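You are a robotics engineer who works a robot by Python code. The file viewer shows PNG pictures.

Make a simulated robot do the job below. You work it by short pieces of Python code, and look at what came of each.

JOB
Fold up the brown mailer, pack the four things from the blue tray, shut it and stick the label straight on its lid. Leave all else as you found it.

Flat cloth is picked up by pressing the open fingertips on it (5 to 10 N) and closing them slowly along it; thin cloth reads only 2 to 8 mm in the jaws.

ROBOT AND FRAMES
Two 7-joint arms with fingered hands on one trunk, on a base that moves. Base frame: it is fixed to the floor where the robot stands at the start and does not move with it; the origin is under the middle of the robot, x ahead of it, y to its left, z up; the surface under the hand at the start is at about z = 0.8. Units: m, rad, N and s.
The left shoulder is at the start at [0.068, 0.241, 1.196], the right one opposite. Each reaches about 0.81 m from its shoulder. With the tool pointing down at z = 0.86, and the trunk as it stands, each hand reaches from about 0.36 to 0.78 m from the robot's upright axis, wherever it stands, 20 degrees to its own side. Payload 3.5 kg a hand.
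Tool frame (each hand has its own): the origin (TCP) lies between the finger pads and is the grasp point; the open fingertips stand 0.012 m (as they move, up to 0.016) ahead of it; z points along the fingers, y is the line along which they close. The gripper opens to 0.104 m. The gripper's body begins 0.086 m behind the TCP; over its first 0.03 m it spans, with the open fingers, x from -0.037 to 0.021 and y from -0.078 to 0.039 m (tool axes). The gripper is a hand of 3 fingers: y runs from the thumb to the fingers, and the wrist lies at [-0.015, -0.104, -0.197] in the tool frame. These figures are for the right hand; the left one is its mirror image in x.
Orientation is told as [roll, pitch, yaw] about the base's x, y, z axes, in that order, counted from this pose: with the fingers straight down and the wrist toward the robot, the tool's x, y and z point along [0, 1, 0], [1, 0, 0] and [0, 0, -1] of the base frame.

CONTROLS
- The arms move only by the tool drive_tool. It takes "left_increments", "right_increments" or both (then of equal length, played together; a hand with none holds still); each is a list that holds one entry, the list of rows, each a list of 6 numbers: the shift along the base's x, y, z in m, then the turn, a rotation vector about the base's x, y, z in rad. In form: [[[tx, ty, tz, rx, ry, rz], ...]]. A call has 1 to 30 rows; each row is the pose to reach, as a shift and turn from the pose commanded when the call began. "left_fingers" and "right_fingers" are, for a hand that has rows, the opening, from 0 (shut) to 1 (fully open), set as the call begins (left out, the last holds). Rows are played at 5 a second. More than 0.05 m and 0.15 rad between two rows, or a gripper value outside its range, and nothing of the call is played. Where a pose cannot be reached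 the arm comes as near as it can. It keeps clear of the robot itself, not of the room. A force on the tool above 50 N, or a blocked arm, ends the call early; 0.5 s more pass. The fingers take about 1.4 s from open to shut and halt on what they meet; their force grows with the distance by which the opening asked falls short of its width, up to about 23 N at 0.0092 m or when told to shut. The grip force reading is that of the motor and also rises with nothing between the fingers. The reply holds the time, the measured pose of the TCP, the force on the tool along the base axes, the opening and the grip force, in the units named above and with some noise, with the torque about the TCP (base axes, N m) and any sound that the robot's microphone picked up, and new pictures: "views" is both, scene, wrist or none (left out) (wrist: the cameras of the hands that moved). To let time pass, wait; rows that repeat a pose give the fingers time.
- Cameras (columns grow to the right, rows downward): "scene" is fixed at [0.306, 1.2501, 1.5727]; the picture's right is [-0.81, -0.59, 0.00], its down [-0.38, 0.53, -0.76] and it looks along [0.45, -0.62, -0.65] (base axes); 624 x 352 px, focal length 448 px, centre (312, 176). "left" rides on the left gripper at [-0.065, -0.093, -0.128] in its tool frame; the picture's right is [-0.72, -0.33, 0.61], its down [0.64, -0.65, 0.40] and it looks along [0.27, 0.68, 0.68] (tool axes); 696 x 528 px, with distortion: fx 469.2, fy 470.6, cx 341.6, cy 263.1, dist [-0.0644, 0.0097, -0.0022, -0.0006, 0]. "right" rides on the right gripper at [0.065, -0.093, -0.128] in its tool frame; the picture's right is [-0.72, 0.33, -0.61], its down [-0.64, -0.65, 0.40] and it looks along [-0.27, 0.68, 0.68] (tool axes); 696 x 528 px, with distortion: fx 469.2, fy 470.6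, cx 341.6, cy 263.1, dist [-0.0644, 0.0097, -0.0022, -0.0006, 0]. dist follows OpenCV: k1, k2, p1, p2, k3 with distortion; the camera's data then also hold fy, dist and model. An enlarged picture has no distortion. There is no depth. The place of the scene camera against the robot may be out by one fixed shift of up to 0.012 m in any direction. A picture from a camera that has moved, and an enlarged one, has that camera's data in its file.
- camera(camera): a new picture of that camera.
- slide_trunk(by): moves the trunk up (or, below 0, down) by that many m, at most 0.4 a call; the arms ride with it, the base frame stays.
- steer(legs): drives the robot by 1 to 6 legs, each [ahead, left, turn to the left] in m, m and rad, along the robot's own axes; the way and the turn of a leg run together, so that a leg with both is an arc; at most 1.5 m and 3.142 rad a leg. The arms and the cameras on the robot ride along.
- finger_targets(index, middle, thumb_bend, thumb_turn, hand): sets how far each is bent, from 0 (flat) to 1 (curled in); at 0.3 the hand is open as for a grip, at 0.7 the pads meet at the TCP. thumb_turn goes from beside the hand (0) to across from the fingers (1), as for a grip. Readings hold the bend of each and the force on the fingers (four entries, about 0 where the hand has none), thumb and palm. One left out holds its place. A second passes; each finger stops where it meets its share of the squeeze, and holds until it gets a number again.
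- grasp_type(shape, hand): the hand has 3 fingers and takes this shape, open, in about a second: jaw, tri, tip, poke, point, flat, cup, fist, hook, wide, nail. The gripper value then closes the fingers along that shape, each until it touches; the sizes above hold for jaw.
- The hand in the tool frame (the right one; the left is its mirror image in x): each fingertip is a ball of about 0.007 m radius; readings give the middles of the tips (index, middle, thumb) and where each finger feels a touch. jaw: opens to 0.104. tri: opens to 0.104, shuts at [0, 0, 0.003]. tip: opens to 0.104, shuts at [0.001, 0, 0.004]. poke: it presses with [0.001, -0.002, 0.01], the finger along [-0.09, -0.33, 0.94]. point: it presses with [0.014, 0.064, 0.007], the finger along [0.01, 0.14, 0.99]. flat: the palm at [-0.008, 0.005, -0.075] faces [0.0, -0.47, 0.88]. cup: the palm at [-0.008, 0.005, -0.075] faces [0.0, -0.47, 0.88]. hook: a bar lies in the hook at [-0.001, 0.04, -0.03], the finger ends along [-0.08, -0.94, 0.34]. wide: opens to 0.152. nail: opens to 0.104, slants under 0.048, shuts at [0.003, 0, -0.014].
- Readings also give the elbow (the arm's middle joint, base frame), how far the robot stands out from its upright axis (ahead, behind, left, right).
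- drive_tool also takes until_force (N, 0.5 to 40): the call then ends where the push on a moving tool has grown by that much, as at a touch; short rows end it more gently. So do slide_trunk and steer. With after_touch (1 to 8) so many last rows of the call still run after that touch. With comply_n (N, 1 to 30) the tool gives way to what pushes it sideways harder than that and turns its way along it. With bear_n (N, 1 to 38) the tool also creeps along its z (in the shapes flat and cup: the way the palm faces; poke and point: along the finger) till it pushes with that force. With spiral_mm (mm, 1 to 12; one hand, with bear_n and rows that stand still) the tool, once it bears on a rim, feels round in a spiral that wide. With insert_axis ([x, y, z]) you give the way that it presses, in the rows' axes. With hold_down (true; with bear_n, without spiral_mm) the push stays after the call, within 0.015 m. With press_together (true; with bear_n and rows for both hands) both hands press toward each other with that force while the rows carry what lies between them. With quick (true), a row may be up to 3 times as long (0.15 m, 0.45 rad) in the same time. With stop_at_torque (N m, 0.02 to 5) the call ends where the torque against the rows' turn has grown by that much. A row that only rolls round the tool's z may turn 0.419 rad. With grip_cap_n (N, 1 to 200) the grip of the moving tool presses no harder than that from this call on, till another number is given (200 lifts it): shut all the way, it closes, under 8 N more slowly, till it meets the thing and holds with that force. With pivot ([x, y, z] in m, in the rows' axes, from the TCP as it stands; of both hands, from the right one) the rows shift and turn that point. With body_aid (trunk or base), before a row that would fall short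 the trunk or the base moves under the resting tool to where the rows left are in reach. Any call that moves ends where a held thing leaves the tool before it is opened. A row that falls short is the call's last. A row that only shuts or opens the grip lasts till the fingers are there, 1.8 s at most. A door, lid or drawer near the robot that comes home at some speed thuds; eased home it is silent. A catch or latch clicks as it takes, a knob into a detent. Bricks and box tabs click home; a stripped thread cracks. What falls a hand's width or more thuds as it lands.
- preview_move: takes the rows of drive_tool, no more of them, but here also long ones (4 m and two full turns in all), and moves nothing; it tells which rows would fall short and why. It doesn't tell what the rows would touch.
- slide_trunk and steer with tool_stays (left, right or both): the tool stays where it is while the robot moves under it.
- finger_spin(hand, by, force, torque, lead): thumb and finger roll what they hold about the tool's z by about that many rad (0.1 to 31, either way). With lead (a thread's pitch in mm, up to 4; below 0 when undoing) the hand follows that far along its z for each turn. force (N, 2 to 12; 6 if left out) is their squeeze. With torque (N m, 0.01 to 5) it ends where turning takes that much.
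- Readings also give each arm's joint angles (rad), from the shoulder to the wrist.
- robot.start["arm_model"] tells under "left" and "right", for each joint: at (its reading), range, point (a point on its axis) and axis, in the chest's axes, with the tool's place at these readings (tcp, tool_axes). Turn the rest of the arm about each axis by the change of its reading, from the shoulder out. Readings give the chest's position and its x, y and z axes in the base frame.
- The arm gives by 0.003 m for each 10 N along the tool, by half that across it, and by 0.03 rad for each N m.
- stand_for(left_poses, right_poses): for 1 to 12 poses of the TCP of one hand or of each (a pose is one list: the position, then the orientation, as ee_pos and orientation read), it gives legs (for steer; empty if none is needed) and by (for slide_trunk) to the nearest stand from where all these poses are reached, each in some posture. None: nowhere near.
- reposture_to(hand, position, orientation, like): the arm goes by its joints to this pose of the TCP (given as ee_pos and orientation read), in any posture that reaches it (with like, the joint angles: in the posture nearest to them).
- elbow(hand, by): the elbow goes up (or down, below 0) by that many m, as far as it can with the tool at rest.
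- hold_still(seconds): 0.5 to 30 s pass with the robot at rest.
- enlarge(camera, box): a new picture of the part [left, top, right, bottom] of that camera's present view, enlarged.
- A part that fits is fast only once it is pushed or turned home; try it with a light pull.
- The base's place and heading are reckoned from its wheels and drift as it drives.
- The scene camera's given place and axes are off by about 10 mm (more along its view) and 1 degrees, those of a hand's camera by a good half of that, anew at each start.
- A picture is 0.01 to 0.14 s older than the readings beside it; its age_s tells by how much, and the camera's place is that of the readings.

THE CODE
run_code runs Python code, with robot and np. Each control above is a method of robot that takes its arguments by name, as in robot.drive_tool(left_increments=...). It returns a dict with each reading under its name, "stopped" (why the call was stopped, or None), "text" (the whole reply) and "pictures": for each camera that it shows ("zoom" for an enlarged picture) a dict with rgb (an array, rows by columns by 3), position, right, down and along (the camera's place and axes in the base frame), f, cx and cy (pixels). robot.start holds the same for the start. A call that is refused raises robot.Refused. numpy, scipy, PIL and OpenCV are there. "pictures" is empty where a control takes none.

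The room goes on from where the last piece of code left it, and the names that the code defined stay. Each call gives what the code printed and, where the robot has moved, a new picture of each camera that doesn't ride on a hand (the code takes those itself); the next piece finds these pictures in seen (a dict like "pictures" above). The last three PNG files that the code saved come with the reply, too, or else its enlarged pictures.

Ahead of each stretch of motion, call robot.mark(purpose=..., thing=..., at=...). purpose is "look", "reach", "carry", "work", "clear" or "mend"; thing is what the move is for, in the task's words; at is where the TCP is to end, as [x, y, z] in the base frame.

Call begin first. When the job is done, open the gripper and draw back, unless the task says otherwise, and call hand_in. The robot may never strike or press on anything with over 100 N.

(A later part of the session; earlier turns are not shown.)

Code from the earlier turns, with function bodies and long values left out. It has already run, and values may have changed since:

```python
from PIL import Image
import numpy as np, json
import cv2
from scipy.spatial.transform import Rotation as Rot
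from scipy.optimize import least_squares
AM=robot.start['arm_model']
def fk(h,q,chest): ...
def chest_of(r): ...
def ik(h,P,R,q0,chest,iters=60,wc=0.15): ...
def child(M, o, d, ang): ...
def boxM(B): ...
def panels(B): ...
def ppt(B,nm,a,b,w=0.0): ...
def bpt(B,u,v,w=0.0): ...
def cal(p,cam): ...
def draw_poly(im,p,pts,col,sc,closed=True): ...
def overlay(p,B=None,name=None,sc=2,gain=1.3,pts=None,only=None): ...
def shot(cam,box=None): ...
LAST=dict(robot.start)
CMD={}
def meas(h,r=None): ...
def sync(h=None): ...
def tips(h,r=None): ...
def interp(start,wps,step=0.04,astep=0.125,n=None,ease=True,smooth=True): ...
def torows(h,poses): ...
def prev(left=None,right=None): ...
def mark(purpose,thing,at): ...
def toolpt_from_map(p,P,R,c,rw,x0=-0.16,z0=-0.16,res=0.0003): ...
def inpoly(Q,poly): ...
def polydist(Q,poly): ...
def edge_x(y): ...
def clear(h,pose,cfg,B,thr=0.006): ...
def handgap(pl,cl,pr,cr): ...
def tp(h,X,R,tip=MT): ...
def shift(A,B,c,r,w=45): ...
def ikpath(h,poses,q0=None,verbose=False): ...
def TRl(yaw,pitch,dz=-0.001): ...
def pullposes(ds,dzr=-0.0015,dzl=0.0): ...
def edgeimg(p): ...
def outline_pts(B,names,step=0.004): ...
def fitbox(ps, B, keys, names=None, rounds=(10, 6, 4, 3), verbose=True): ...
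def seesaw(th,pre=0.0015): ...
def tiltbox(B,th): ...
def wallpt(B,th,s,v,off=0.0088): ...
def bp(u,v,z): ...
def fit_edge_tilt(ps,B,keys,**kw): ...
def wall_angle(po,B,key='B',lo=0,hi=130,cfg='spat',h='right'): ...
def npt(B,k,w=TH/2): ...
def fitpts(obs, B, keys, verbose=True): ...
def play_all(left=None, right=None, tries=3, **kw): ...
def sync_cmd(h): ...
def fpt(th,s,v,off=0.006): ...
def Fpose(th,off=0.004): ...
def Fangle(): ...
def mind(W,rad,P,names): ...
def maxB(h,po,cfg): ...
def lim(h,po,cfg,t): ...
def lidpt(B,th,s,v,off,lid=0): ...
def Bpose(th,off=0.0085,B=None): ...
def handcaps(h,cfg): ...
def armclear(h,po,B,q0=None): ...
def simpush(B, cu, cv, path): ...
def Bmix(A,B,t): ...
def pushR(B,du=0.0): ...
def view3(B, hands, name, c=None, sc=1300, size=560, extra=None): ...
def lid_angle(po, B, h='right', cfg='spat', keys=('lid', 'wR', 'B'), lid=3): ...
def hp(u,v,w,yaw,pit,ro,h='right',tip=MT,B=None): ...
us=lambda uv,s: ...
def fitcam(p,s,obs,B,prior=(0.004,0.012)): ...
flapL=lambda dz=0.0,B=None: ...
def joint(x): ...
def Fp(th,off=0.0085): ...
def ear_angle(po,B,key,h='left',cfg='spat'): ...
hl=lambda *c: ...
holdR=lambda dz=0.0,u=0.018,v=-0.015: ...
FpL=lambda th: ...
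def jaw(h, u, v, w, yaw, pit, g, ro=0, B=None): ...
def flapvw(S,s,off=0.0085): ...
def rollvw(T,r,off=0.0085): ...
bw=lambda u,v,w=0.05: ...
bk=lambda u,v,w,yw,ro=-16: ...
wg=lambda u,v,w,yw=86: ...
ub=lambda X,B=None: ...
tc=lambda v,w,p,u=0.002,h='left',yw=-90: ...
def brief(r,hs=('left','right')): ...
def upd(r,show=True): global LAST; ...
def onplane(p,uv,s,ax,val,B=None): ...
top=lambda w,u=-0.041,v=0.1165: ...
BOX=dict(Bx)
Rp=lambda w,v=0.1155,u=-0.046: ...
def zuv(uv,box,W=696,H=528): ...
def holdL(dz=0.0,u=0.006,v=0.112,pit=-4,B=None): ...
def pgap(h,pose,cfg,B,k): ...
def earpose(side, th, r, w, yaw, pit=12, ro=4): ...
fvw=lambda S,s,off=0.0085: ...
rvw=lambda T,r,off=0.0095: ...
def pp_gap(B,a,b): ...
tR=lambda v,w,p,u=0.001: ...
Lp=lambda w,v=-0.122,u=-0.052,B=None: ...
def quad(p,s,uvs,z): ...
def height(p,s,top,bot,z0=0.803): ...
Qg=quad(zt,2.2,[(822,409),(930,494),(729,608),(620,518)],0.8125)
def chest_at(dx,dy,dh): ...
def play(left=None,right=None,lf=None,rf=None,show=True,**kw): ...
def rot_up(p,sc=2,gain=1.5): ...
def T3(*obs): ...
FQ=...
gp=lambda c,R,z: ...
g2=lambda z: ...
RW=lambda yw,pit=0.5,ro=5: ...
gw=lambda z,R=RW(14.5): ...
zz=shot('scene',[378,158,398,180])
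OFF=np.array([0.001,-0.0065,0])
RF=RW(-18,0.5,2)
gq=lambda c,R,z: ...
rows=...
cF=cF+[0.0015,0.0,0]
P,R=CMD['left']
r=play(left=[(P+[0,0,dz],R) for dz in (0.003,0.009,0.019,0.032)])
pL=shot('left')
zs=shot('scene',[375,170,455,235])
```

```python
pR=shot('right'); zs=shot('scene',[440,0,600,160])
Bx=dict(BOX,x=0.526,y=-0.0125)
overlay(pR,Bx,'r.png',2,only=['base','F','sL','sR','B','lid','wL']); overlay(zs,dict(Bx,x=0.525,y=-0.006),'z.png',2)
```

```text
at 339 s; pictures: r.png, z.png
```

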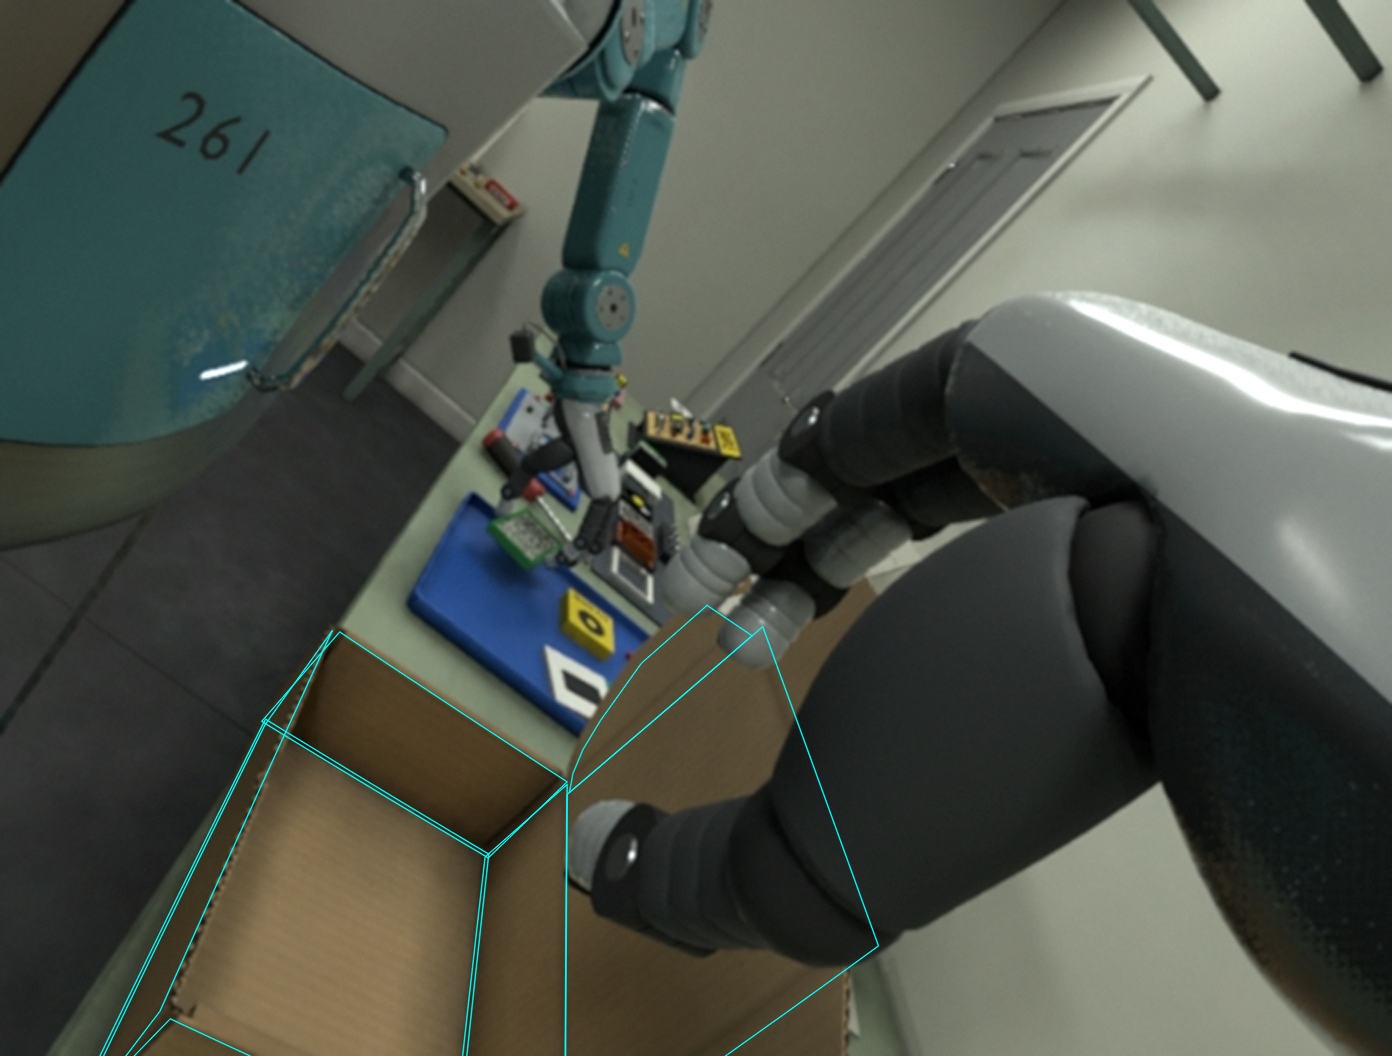

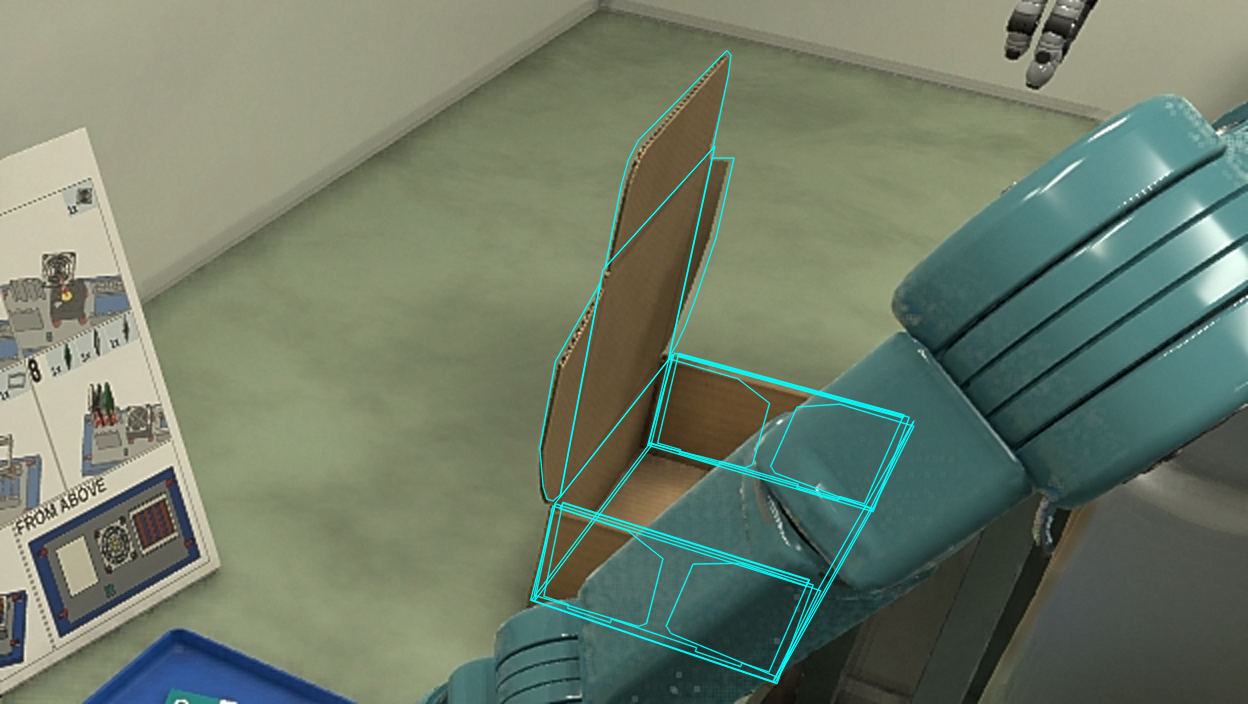

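```python
BOX.update(x=0.526,y=-0.0105,yaw=2.4,B=88,lid=0,tR=85)
def inbox(u,v,w,yaw=-90,pit=0.5,ro=2): return (bpt(BOX,u,v,w),RW(yaw+BOX['yaw'],pit,ro))
wp=[(np.array([0.59,0.40,0.868]),RW(-50,3,2)),(np.array([0.575,0.29,0.888]),RW(-78,7,2)),(np.array([0.535,0.20,0.902]),RW(-86,9,2)),inbox(0.004,0.11,0.106,-90,6),inbox(0.003,-0.01,0.102,-90,2),inbox(0.003,-0.043,0.066)]
rows=interp(CMD['left'],wp,step=0.042)
print(len(rows),ikpath('left',rows)); print([clear('left',po,0.48,BOX,0.012) for po in rows+[inbox(0.003,-0.045,0.016)]])
def boxpts(c,h): return np.array([[c[0]+a*h[0],c[1]+b*h[1],c[2]+d*h[2]] for a in (-1,0,1) for b in (-1,0,1) for d in (-1,1)])
def objclear(po,X,B=None,thr=0.012):
    W=X@po[1].T+po[0]; o=[]
    for k,(M,poly) in panels(B or BOX).items():
        d=polydist((W-M[:3,3])@M[:3,:3],poly).min()
        if d<thr and k!='base': o.append('%s %.0f'%(k,d*1000))
    return o
XF=boxpts([0.001,0,0.0075],[0.051,0.028,0.005]); print([objclear(po,XF) for po in rows])
prev(left=rows+[inbox(0.003,-0.045,0.016)])
```

```text
20 ('err 0.0001 margin 0.03 elbow z 0.918', array([ 0.48,  0.09, -0.65,  2.01, -2.61,  1.58,  2.83]))
[[], [], [], [], [], [], [], [], [], [], [], [], [], [], [], [], [], [], [], [], ['base/middle2+ 4', 'iR/middle0- 11', 'TABLE/middle2 7']]
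[[], [], [], [], [], [], [], [], [], [], [], [], [], [], [], [], [], [], [], []]
every row is in reach
left fingertips at the last pose, as now bent (base frame): [[0.526, -0.089, 0.813], [0.543, -0.088, 0.814], [0.53, -0.023, 0.814]]
at 339 s; pictures: scene
```

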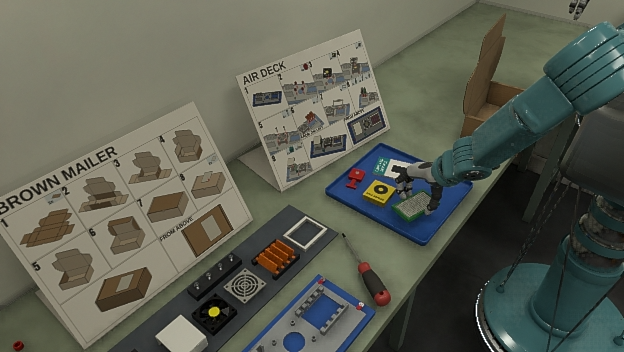

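```python
print(LAST['left_joint angles'],LAST['left_elbow'])
def jpath(h,poses,q0=None,ch=None):
    ch=ch or chest_of(LAST); q=np.array(q0 if q0 is not None else LAST[h+'_joint angles'])
    for P,R in poses:
        q,e,m,pts=ik(h,P,R,q,ch,iters=15); print(np.round(P,3),np.round(q,2),round(e,4),round(m,2),'elbow',np.round(pts[3],2),'d %.3f'%np.linalg.norm(pts[5]-pts[1]))
jpath('left',rows)
```

```text
[0.806, 2.066, -1.737, 2.194, -0.639, -0.216, 2.14] [0.336, 0.5932, 1.2832]
[0.57  0.486 0.849] [ 0.83  2.06 -1.72  2.19 -0.65 -0.17  2.1 ] 0.0 0.32 elbow [0.34 0.59 1.28] d 0.317
[0.578 0.468 0.853] [ 0.83  2.04 -1.68  2.19 -0.66 -0.11  2.05] 0.0 0.33 elbow [0.34 0.59 1.28] d 0.318
[0.584 0.45  0.858] [ 0.82  2.02 -1.63  2.19 -0.66 -0.04  1.99] 0.0 0.32 elbow [0.35 0.59 1.28] d 0.318
[0.588 0.43  0.862] [ 0.8   2.   -1.57  2.19 -0.67  0.01  1.94] 0.0 0.32 elbow [0.36 0.59 1.27] d 0.316
[0.59  0.409 0.866] [ 0.76  1.98 -1.49  2.2  -0.68  0.06  1.9 ] 0.0 0.31 elbow [0.36 0.59 1.27] d 0.314
[0.59  0.387 0.871] [ 0.72  1.95 -1.42  2.22 -0.7   0.11  1.87] 0.0 0.3 elbow [0.37 0.59 1.27] d 0.311
[0.588 0.364 0.875] [ 0.68  1.92 -1.34  2.23 -0.72  0.16  1.85] 0.0 0.28 elbow [0.38 0.59 1.27] d 0.308
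[0.584 0.339 0.88 ] [ 0.61  1.89 -1.24  2.25 -0.77  0.2   1.85] 0.0 0.27 elbow [0.39 0.59 1.26] d 0.304
[0.579 0.313 0.884] [ 0.52  1.85 -1.11  2.27 -0.84  0.24  1.89] 0.0 0.25 elbow [0.41 0.59 1.26] d 0.299
[0.573 0.284 0.889] [ 0.39  1.81 -0.94  2.29 -0.97  0.27  2.  ] 0.0 0.22 elbow [0.42 0.58 1.25] d 0.292
[0.557 0.251 0.895] [ 0.16  1.79 -0.69  2.37 -1.24  0.23  2.28] 0.0 0.14 elbow [0.44 0.58 1.24] d 0.272
[0.539 0.215 0.9  ] [-0.03  1.7  -0.43  2.44 -1.66  0.31  2.7 ] 0.0001 0.07 elbow [0.45 0.58 1.22] d 0.253
[0.532 0.179 0.904] [ 0.    1.32 -0.28  2.48 -1.86  0.74  2.83] 0.0001 0.04 elbow [0.43 0.57 1.11] d 0.245
[0.527 0.141 0.906] [ 0.18  0.99 -0.34  2.49 -2.    1.1   2.9 ] 0.0001 0.03 elbow [0.43 0.52 1.02] d 0.242
[0.525 0.103 0.907] [ 0.29  0.74 -0.41  2.46 -2.13  1.34  2.92] 0.0001 0.06 elbow [0.44 0.46 0.97] d 0.250
[0.526 0.064 0.907] [ 0.37  0.51 -0.47  2.4  -2.26  1.52  2.92] 0.0 0.08 elbow [0.44 0.4  0.94] d 0.266
[0.527 0.024 0.906] [ 0.43  0.32 -0.53  2.3  -2.39  1.62  2.91] 0.0 0.1 elbow [0.44 0.34 0.92] d 0.289
[ 0.529 -0.012  0.904] [ 0.48  0.19 -0.58  2.2  -2.49  1.67  2.89] 0.0 0.11 elbow [0.44 0.3  0.92] d 0.315
[ 0.53  -0.04   0.887] [ 0.49  0.11 -0.63  2.09 -2.57  1.64  2.86] 0.0 0.14 elbow [0.44 0.28 0.92] d 0.342
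[ 0.531 -0.053  0.867] [ 0.48  0.09 -0.65  2.01 -2.61  1.58  2.83] 0.0 0.17 elbow [0.43 0.27 0.92] d 0.359
at 339 s; pictures: none, as the robot has not moved
```

```python
def ik_ez(h,P,R,q0,ez,ch=None,iters=60):
    ch=ch or chest_of(LAST); rg=np.array(AM[h]['range'])
    def f(q):
        p,r,pts,axs=fk(h,q,ch); u,_,vt=np.linalg.svd(R@r.T)
        return np.r_[P-p,0.3*Rot.from_matrix(u@vt).as_rotvec(),0.2*(pts[3][2]-ez)]
    so=least_squares(f,np.clip(q0,rg[:,0]+1e-3,rg[:,1]-1e-3),bounds=(rg[:,0],rg[:,1]),max_nfev=iters); return so.x,np.linalg.norm(so.fun),fk(h,so.x,ch)[2][3]
for i in (0,6,10,13,16,19):
    print(np.round(rows[i][0],3))
    for ez in (1.25,1.15,1.05,0.97):
        q,e,el=ik_ez('left',*rows[i],[0.5,1.0,-0.8,2.2,0.8,-1.0,0.3],ez); print('   ',ez,np.round(q,2),round(e,4),np.round(el,2))
```

```text
[0.57  0.486 0.849]
    1.25 [ 1.2   2.11 -1.94  2.19  0.57 -0.16  0.78] 0.0 [0.3  0.6  1.25]
    1.15 [ 1.86  2.33 -2.19  2.19  1.19 -0.57 -0.09] 0.0 [0.22 0.59 1.15]
    1.05 [ 2.26  2.57 -2.22  2.19  1.18 -0.95 -0.31] 0.0008 [0.19 0.54 1.05]
    0.97 [ 2.3   2.57 -2.22  2.18  1.17 -0.99 -0.32] 0.016 [0.2  0.54 1.05]
[0.588 0.364 0.875]
    1.25 [-1.15  1.08  0.89  2.23  1.62 -0.69 -0.69] 0.0214 [0.3  0.6  1.14]
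    1.15 [-1.15  1.07  0.89  2.23  1.62 -0.69 -0.7 ] 0.0015 [0.3  0.6  1.14]
    1.05 [-0.7   0.81  0.73  2.23  1.46 -1.08 -0.71] 0.0 [0.27 0.57 1.05]
    0.97 [-0.39  0.54  0.75  2.23  1.33 -1.46 -0.78] 0.0 [0.27 0.5  0.97]
[0.557 0.251 0.895]
    1.25 [ 0.1   1.81 -0.64  2.37  1.95 -0.21 -0.9 ] 0.0 [0.44 0.57 1.25]
    1.15 [ 2.19  1.81 -2.49  2.37  1.61 -0.64 -0.68] 0.0 [0.38 0.6  1.15]
    1.05 [ 2.33  1.92 -2.57  2.38  1.59 -0.76 -0.7 ] 0.0165 [0.36 0.59 1.12]
    0.97 [ 2.41  2.04 -2.57  2.4   1.58 -0.89 -0.74] 0.0306 [0.34 0.59 1.1 ]
[0.527 0.141 0.906]
    1.25 [ 2.14  1.16 -2.57  2.49  0.73 -0.35  0.53] 0.004 [0.53 0.51 1.23]
    1.15 [ 1.23  1.33 -1.56  2.49  1.05 -0.62  0.07] 0.0 [0.5  0.54 1.15]
    1.05 [ 0.26  1.09 -0.46  2.49  1.14 -1.   -0.19] 0.0 [0.45 0.53 1.05]
    0.97 [ 0.08  0.75 -0.15  2.49  1.11 -1.34 -0.37] 0.0 [0.4  0.49 0.97]
[0.527 0.024 0.906]
    1.25 [ 1.99  0.61 -2.29  2.3   0.6  -0.5   1.07] 0.0 [0.61 0.36 1.25]
    1.15 [ 1.53  0.79 -1.78  2.3   0.87 -0.78  0.55] 0.0 [0.6  0.41 1.15]
    1.05 [ 1.    0.76 -1.2   2.3   0.91 -1.1   0.24] 0.0 [0.56 0.42 1.05]
    0.97 [ 0.62  0.56 -0.77  2.3   0.85 -1.4  -0.02] 0.0 [0.5  0.39 0.97]
[ 0.531 -0.053  0.867]
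    1.25 [ 1.95  0.24 -2.32  2.01  0.59 -0.43  1.29] 0.0 [0.61 0.25 1.25]
    1.15 [ 1.58  0.45 -1.89  2.01  0.85 -0.74  0.68] 0.0 [0.61 0.31 1.15]
    1.05 [ 1.14  0.48 -1.42  2.01  0.84 -1.05  0.33] 0.0 [0.58 0.33 1.05]
    0.97 [ 0.77  0.35 -1.    2.01  0.73 -1.33  0.03] 0.0 [0.52 0.32 0.97]
at 339 s; pictures: none, as the robot has not moved
```

```python
for q0 in ([1.86,2.33,-2.19,2.19,1.19,-0.57,-0.09],[1.5,2.2,-2.1,2.19,1.0,-0.35,0.2]):
    print(); jpath('left',rows,q0)
```

```text
[0.57  0.486 0.849] [ 1.75  2.28 -2.17  2.19  1.17 -0.48 -0.02] 0.0 0.28 elbow [0.23 0.59 1.17] d 0.317
[0.578 0.468 0.853] [ 1.62  2.19 -2.11  2.19  1.27 -0.39 -0.1 ] 0.0 0.33 elbow [0.26 0.6  1.19] d 0.318
[0.584 0.45  0.858] [ 1.5   2.11 -2.03  2.19  1.39 -0.32 -0.22] 0.0 0.32 elbow [0.28 0.61 1.21] d 0.318
[0.588 0.43  0.862] [ 1.41  2.05 -1.96  2.19  1.53 -0.3  -0.38] 0.0 0.32 elbow [0.3  0.61 1.22] d 0.316
[0.59  0.409 0.866] [ 1.37  2.01 -1.91  2.2   1.65 -0.31 -0.54] 0.0 0.31 elbow [0.32 0.61 1.22] d 0.314
[0.59  0.387 0.871] [ 1.37  1.97 -1.88  2.22  1.75 -0.34 -0.68] 0.0 0.3 elbow [0.33 0.61 1.22] d 0.311
[0.588 0.364 0.875] [ 1.37  1.93 -1.85  2.23  1.82 -0.38 -0.79] 0.0 0.28 elbow [0.34 0.61 1.21] d 0.308
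[0.584 0.339 0.88 ] [ 1.36  1.88 -1.83  2.25  1.87 -0.41 -0.86] 0.0 0.27 elbow [0.36 0.6  1.21] d 0.304
[0.579 0.313 0.884] [ 1.35  1.83 -1.79  2.27  1.88 -0.44 -0.9 ] 0.0 0.25 elbow [0.37 0.6  1.21] d 0.299
[0.573 0.284 0.889] [ 1.33  1.76 -1.75  2.29  1.86 -0.46 -0.89] 0.0 0.22 elbow [0.39 0.6  1.2 ] d 0.292
[0.557 0.251 0.895] [ 1.29  1.7  -1.7   2.37  1.7  -0.45 -0.71] 0.0 0.14 elbow [0.41 0.59 1.2 ] d 0.272
[0.539 0.215 0.9  ] [ 1.26  1.62 -1.66  2.44  1.48 -0.45 -0.47] 0.0 0.07 elbow [0.43 0.58 1.19] d 0.253
[0.532 0.179 0.904] [ 1.25  1.49 -1.63  2.48  1.24 -0.51 -0.18] 0.0 0.04 elbow [0.46 0.57 1.17] d 0.245
[0.527 0.141 0.906] [ 1.26  1.33 -1.59  2.49  1.05 -0.62  0.08] 0.0 0.03 elbow [0.5  0.54 1.15] d 0.242
[0.525 0.103 0.907] [ 1.26  1.15 -1.55  2.46  0.96 -0.73  0.23] 0.0 0.06 elbow [0.53 0.51 1.13] d 0.250
[0.526 0.064 0.907] [ 1.27  0.97 -1.52  2.4   0.92 -0.84  0.34] 0.0 0.12 elbow [0.56 0.46 1.11] d 0.266
[0.527 0.024 0.906] [ 1.28  0.8  -1.5   2.3   0.91 -0.93  0.4 ] 0.0 0.21 elbow [0.58 0.42 1.1 ] d 0.289
[ 0.529 -0.012  0.904] [ 1.3   0.66 -1.5   2.2   0.91 -0.99  0.42] 0.0 0.31 elbow [0.59 0.37 1.1 ] d 0.315
[ 0.53  -0.04   0.887] [ 1.28  0.55 -1.51  2.09  0.89 -1.    0.42] 0.0 0.42 elbow [0.59 0.34 1.08] d 0.342
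[ 0.531 -0.053  0.867] [ 1.24  0.49 -1.53  2.01  0.85 -0.98  0.41] 0.0 0.5 elbow [0.59 0.33 1.07] d 0.359

[0.57  0.486 0.849] [ 1.46  2.18 -2.06  2.19  1.02 -0.29  0.25] 0.0 0.32 elbow [0.26 0.6  1.22] d 0.317
[0.578 0.468 0.853] [ 1.31  2.1  -1.96  2.19  1.1  -0.2   0.17] 0.0 0.33 elbow [0.29 0.6  1.24] d 0.318
[0.584 0.45  0.858] [ 1.1   2.04 -1.8   2.19  1.22 -0.11  0.04] 0.0 0.32 elbow [0.32 0.6  1.25] d 0.318
[0.588 0.43  0.862] [ 0.7   2.   -1.5   2.19  1.37  0.04 -0.08] 0.0 0.32 elbow [0.36 0.59 1.28] d 0.316
[0.59  0.409 0.866] [ 0.4   2.01 -1.26  2.2   1.24  0.13  0.04] 0.0 0.31 elbow [0.4  0.58 1.3 ] d 0.314
[0.59  0.387 0.871] [ 0.23  2.02 -1.09  2.22  1.11  0.18  0.15] 0.0 0.3 elbow [0.41 0.57 1.3 ] d 0.311
[0.588 0.364 0.875] [ 0.1   2.03 -0.95  2.23  1.    0.21  0.22] 0.0 0.28 elbow [0.43 0.56 1.31] d 0.308
[0.584 0.339 0.88 ] [-0.02  2.05 -0.82  2.25  0.91  0.23  0.27] 0.0 0.27 elbow [0.45 0.55 1.31] d 0.304
[0.579 0.313 0.884] [-0.13  2.06 -0.67  2.27  0.83  0.24  0.32] 0.0 0.25 elbow [0.46 0.54 1.31] d 0.299
[0.573 0.284 0.889] [-0.23  2.07 -0.53  2.29  0.78  0.22  0.36] 0.0 0.22 elbow [0.47 0.53 1.31] d 0.292
[0.557 0.251 0.895] [-0.27  2.03 -0.42  2.37  0.77  0.11  0.35] 0.0 0.14 elbow [0.48 0.54 1.3 ] d 0.272
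[0.539 0.215 0.9  ] [-0.38  1.97 -0.23  2.44  0.78 -0.02  0.35] 0.0 0.07 elbow [0.49 0.54 1.28] d 0.253
[0.532 0.179 0.904] [-0.66  1.93  0.15  2.48  0.79 -0.19  0.39] 0.0 0.04 elbow [0.5  0.53 1.25] d 0.245
[0.527 0.141 0.906] [-0.95  2.02  0.5   2.49  0.64 -0.32  0.64] 0.0001 0.03 elbow [0.54 0.51 1.24] d 0.242
[0.525 0.103 0.907] [-1.05  2.2   0.64  2.46  0.5  -0.39  0.92] 0.0001 0.06 elbow [0.57 0.46 1.25] d 0.250
[0.526 0.064 0.907] [-1.08  2.39  0.73  2.4   0.47 -0.44  1.1 ] 0.0 0.07 elbow [0.59 0.4  1.26] d 0.266
[0.527 0.024 0.906] [-1.13  2.55  0.82  2.3   0.56 -0.48  1.13] 0.0 0.02 elbow [0.61 0.36 1.26] d 0.289
[ 0.529 -0.012  0.904] [-1.15  2.57  0.93  2.21  0.71 -0.53  1.04] 0.0461 0.0 elbow [0.61 0.35 1.25] d 0.313
[ 0.53  -0.04   0.887] [-1.15  2.57  0.95  2.12  0.73 -0.54  1.04] 0.1053 0.0 elbow [0.61 0.35 1.25] d 0.333
[ 0.531 -0.053  0.867] [-1.15  2.57  0.94  2.08  0.68 -0.53  1.09] 0.1431 0.0 elbow [0.61 0.35 1.25] d 0.344
at 339 s; pictures: none, as the robot has not moved
```

```python
r=upd(robot.elbow(hand='left',by=-0.16)); print(r['left_joint angles'],r['left_elbow']); sync_cmd('left')
rows=interp(CMD['left'],wp,step=0.042); print(ikpath('left',rows)); prev(left=rows)
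```

```text
t 341.9 stopped: None []
  extra: ['left_touch: [[-0.0062, 0.0273, 0.0042], [0.0107, 0.0276, 0.0047], [0.0011, -0.0286, 0.0036]]', 'left hand out of reach, approached as far as the arm can: row 1']
  left [0.5647, 0.4948, 0.847] [  1.8  -0.5 -17.8] F [0.0, 0.2, 0.2] T [0.0, 0.0, 0.04] w 0.0499 g 12.3 ff [6.7, 4.8, 0.0, 0.0, 11.5, 0.0]
  right [0.4622, -0.2056, 1.0997] [  0.3 -32.1  87.6] F [-0.7, 0.0, 0.1] T [0.0, 0.0, 0.0] w 0.0437 g 0.1 ff [0.1, 0.0, 0.1, 0.1, 0.0, 0.1]
[1.763, 2.318, -2.173, 2.197, 1.112, -0.499, 0.061] [0.2229, 0.59, 1.1659]
('err 0.0000 margin 0.02 elbow z 1.068', array([ 1.23,  0.49, -1.51,  2.02,  0.85, -1.  ,  0.39]))
every row is in reach
left fingertips at the last pose, as now bent (base frame): [[0.526, -0.087, 0.863], [0.543, -0.086, 0.864], [0.529, -0.021, 0.864]]
at 342 s; pictures: scene
```

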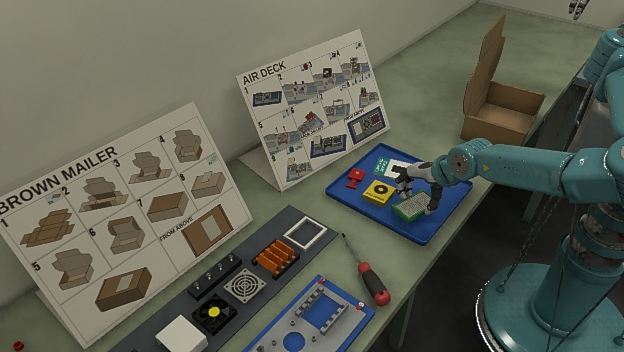

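```python
wp=[(np.array([0.59,0.40,0.868]),RW(-50,4,2)),(np.array([0.578,0.29,0.886]),RW(-78,10,2)),(np.array([0.538,0.20,0.900]),RW(-85,14,2)),inbox(0.005,0.11,0.108,-87,13),inbox(-0.003,-0.01,0.104,-87,4),inbox(-0.005,-0.042,0.072,-87)]
rows=interp(CMD['left'],wp,step=0.042); print(ikpath('left',rows),[c for po in rows for c in clear('left',po,0.48,BOX,0.010)+objclear(po,XF)])
mark('carry','filter',inbox(-0.005,-0.044,0.016)[0])
r=play(left=rows); print(r['left_joint angles'],r['left_elbow'])
print(armclear('left',inbox(-0.005,-0.044,0.016,-87),BOX))
pL=shot('left'); overlay(pL,BOX,'l.png',1.5,only=['base','F','sR','iR','B']); pR=shot('right'); overlay(pR,None,'r.png',1.5)
```

```text
('err 0.0000 margin 0.03 elbow z 1.071', array([ 1.25,  0.49, -1.53,  2.06,  0.8 , -1.04,  0.51])) []
t 346.4 stopped: None []
  extra: ['left_touch: [[-0.0051, 0.0281, 0.0041], [0.0112, 0.0281, 0.0042], [0.0003, -0.028, 0.0031]]']
  left [0.5229, -0.0524, 0.8713] [  2.1  -0.7 -84.8] F [0.1, 0.2, -0.4] T [-0.01, -0.01, 0.0] w 0.0498 g 12.1 ff [6.6, 4.6, 0.1, 0.1, 11.3, 0.1]
  right [0.4619, -0.2054, 1.0999] [  0.3 -32.1  87.6] F [-0.2, -0.4, 0.0] T [0.01, 0.03, 0.02] w 0.0437 g 0.1 ff [0.0, 0.0, 0.0, 0.1, 0.0, 0.0]
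[1.517, 0.464, -1.826, 2.063, 0.791, -0.84, 0.738] [0.6126, 0.313, 1.1372]
('err 0.000 m 0.56', (np.float64(0.014), 'wL'), array([0.6 , 0.31, 1.09]))
at 346 s; pictures: scene, l.png, r.png
```

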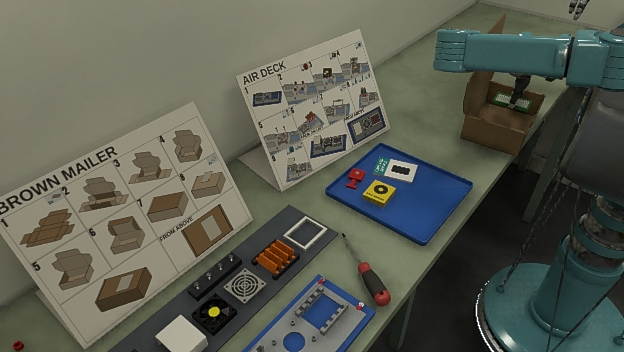

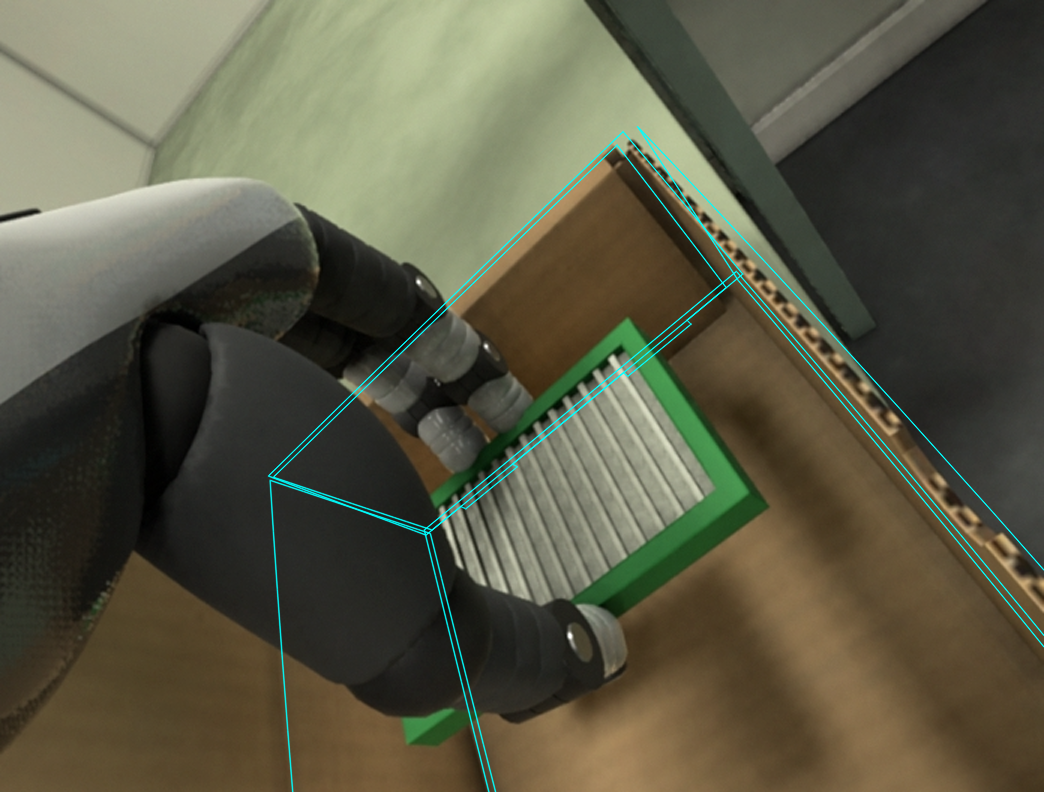

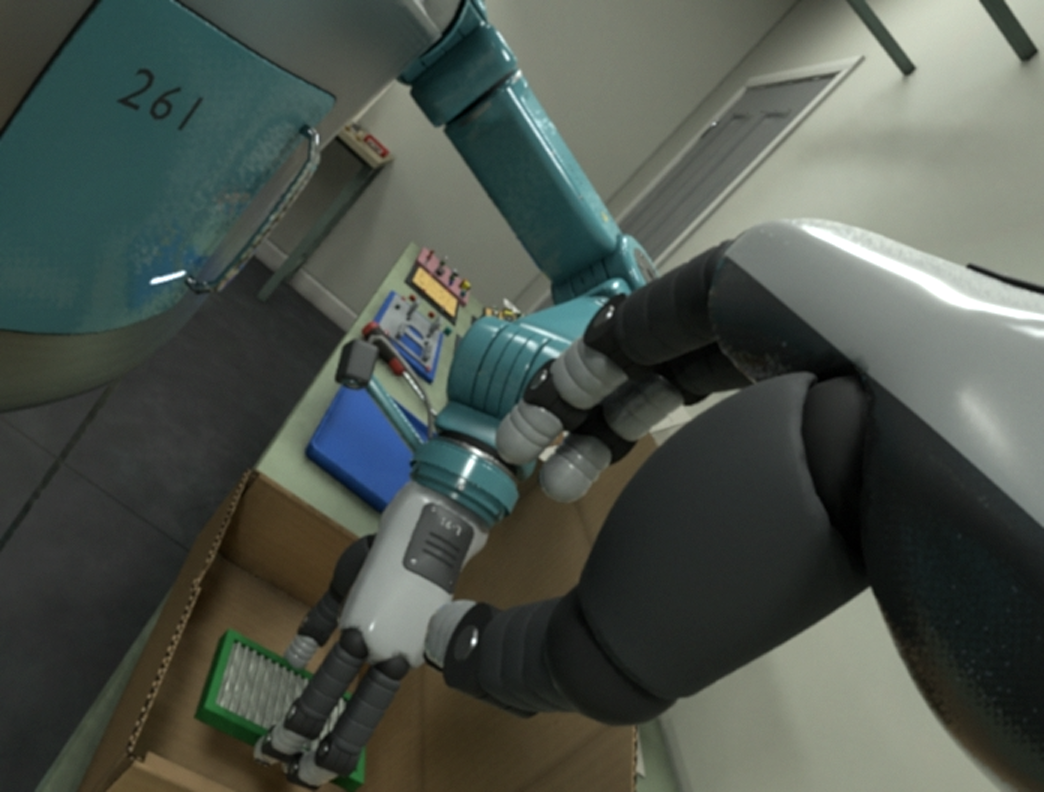

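```python
BOX.update(y=-0.008,x=0.527)
pl_=lambda w:inbox(-0.005,-0.045,w,-87)
r=play(left=interp(CMD['left'],[pl_(0.021)],step=0.02),show=False)
r=play(left=[pl_(0.017),pl_(0.0145),pl_(0.0125)],until_force=2.5); sync_cmd('left')
P,R=CMD['left']; mark('clear','filter',P+[0,0,0.09])
if r['left_ee_pos'][2]<0.819:
    r=play(left=[(P+[0,0,0.001],R),(P+[0,0,0.002],R),(P+[0,0.001,0.012],R),(P+[0,0.006,0.04],R),(P+[0,0.02,0.075],R)],lf=0.42)
    pL=shot('left'); overlay(pL,BOX,'l.png',1.5,only=['base','F','sR','iR','B'])
```

```text
t 348.8 stopped: stopped in row 3 (left hand): the force on the tool changed by as much as was asked; the commanded pose now lies on the row's line, as far along as the tool got []
  extra: ['left_touch: [[-0.0043, 0.028, 0.0038], [0.0104, 0.0276, 0.004], [0.0004, -0.0273, 0.003]]', "stopped in row 3 (left hand): the force on the tool changed by as much as was asked; the commanded pose now lies on the row's line, as far along as the tool got"]
  left [0.5229, -0.0531, 0.8164] [  2.1  -0.6 -84.8] F [0.6, 0.1, -0.1] T [0.02, -0.02, -0.02] w 0.0498 g 12.5 ff [6.8, 4.5, 0.0, 0.0, 11.9, 0.0]
  right [0.4618, -0.2055, 1.0999] [  0.3 -32.1  87.6] F [0.5, 0.1, 0.6] T [0.05, 0.01, 0.01] w 0.0437 g 0.2 ff [0.1, 0.0, 0.1, 0.0, 0.0, 0.0]
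t 350.2 stopped: None []
  left [0.5236, -0.0322, 0.8895] [  2.1  -0.7 -84.7] F [0.5, -0.1, 0.1] T [0.04, 0.03, 0.03] w 0.0639 g 0.1 ff [0.0, 0.0, 0.0, 0.1, 0.0, 0.0]
  right [0.4618, -0.2056, 1.0997] [  0.3 -32.1  87.6] F [0.0, 0.2, 0.6] T [0.0, 0.01, 0.02] w 0.0437 g 0.0 ff [0.0, 0.0, 0.0, 0.0, 0.0, 0.1]
at 350 s; pictures: scene, l.png
```

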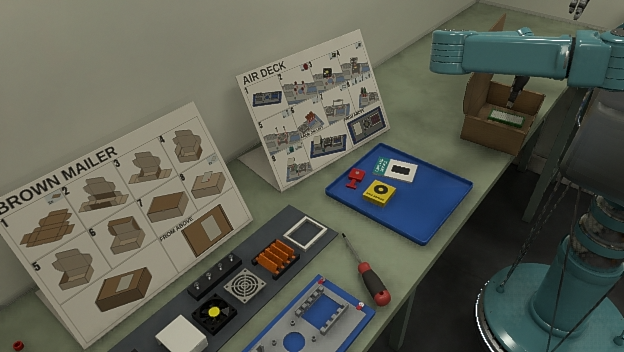

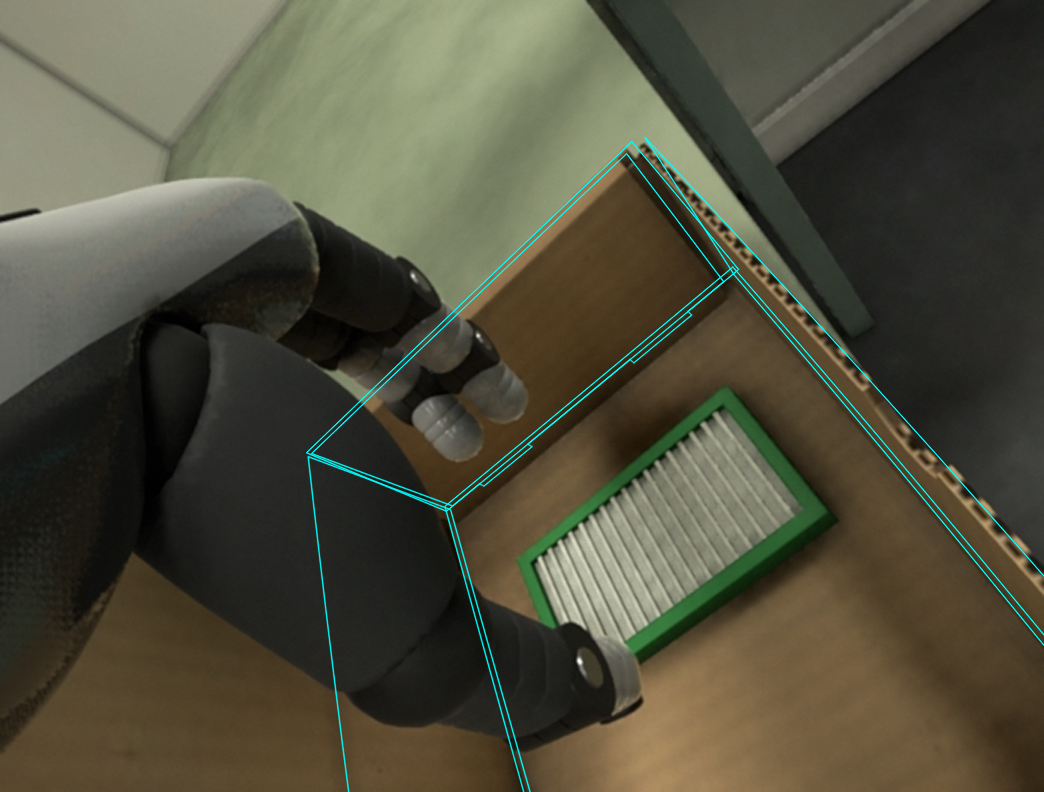

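```python
rows=interp(CMD['left'],[(np.array([0.525,0.02,0.925]),RW(-93,26,0))],step=0.035); print([c for po in rows for c in clear('left',po,0.48,BOX,0.010)],armclear('left',rows[-1],BOX))
mark('look','label',rows[-1][0])
r=play(left=rows,lf=0.475,show=False)
pL=shot('left'); overlay(pL,None,'l.png',2)
```

```text
[] ('err 0.000 m 0.22', (np.float64(0.032), 'wL'), array([0.56, 0.47, 1.14]))
at 352 s; pictures: scene, l.png
```

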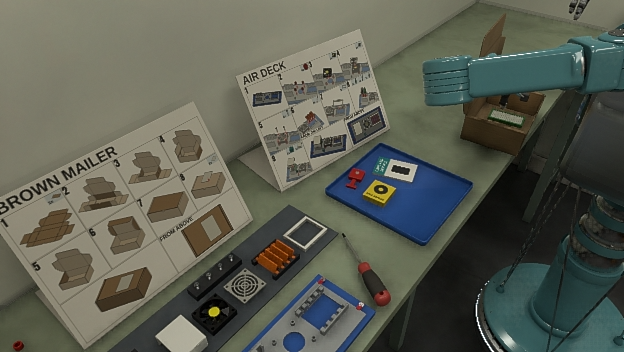

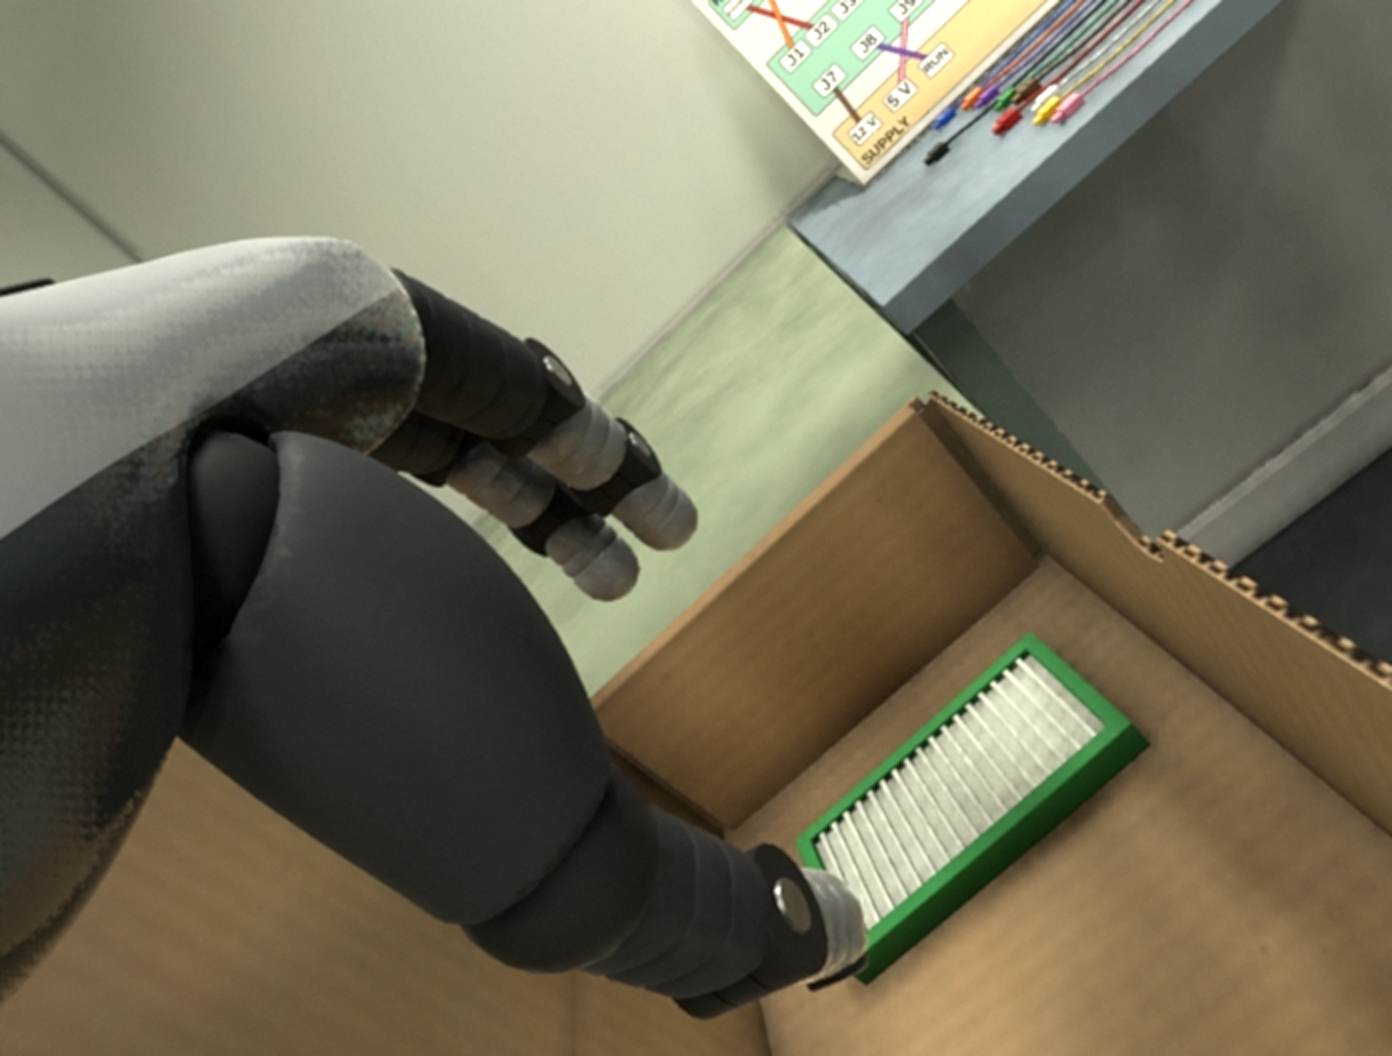

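```python
print(robot.start['pictures'].keys())
ims=[robot.start['pictures'][k]['rgb'] for k in robot.start['pictures']]
Image.fromarray(cv2.resize(np.clip(robot.start['pictures']['scene']['rgb']*1.3,0,255).astype(np.uint8),None,fx=2.4,fy=2.4,interpolation=cv2.INTER_CUBIC)).save('a.png')
Image.fromarray(np.hstack([np.clip(robot.start['pictures'][k]['rgb']*1.3,0,255).astype(np.uint8) for k in ('left','right') if k in robot.start['pictures']])).save('b.png')
zb=shot('scene',[175,148,240,205]); overlay(zb,None,'c.png',2,gain=1.3)
```

```text
dict_keys(['scene', 'right', 'left'])
at 352 s; pictures: a.png, b.png, c.png
```

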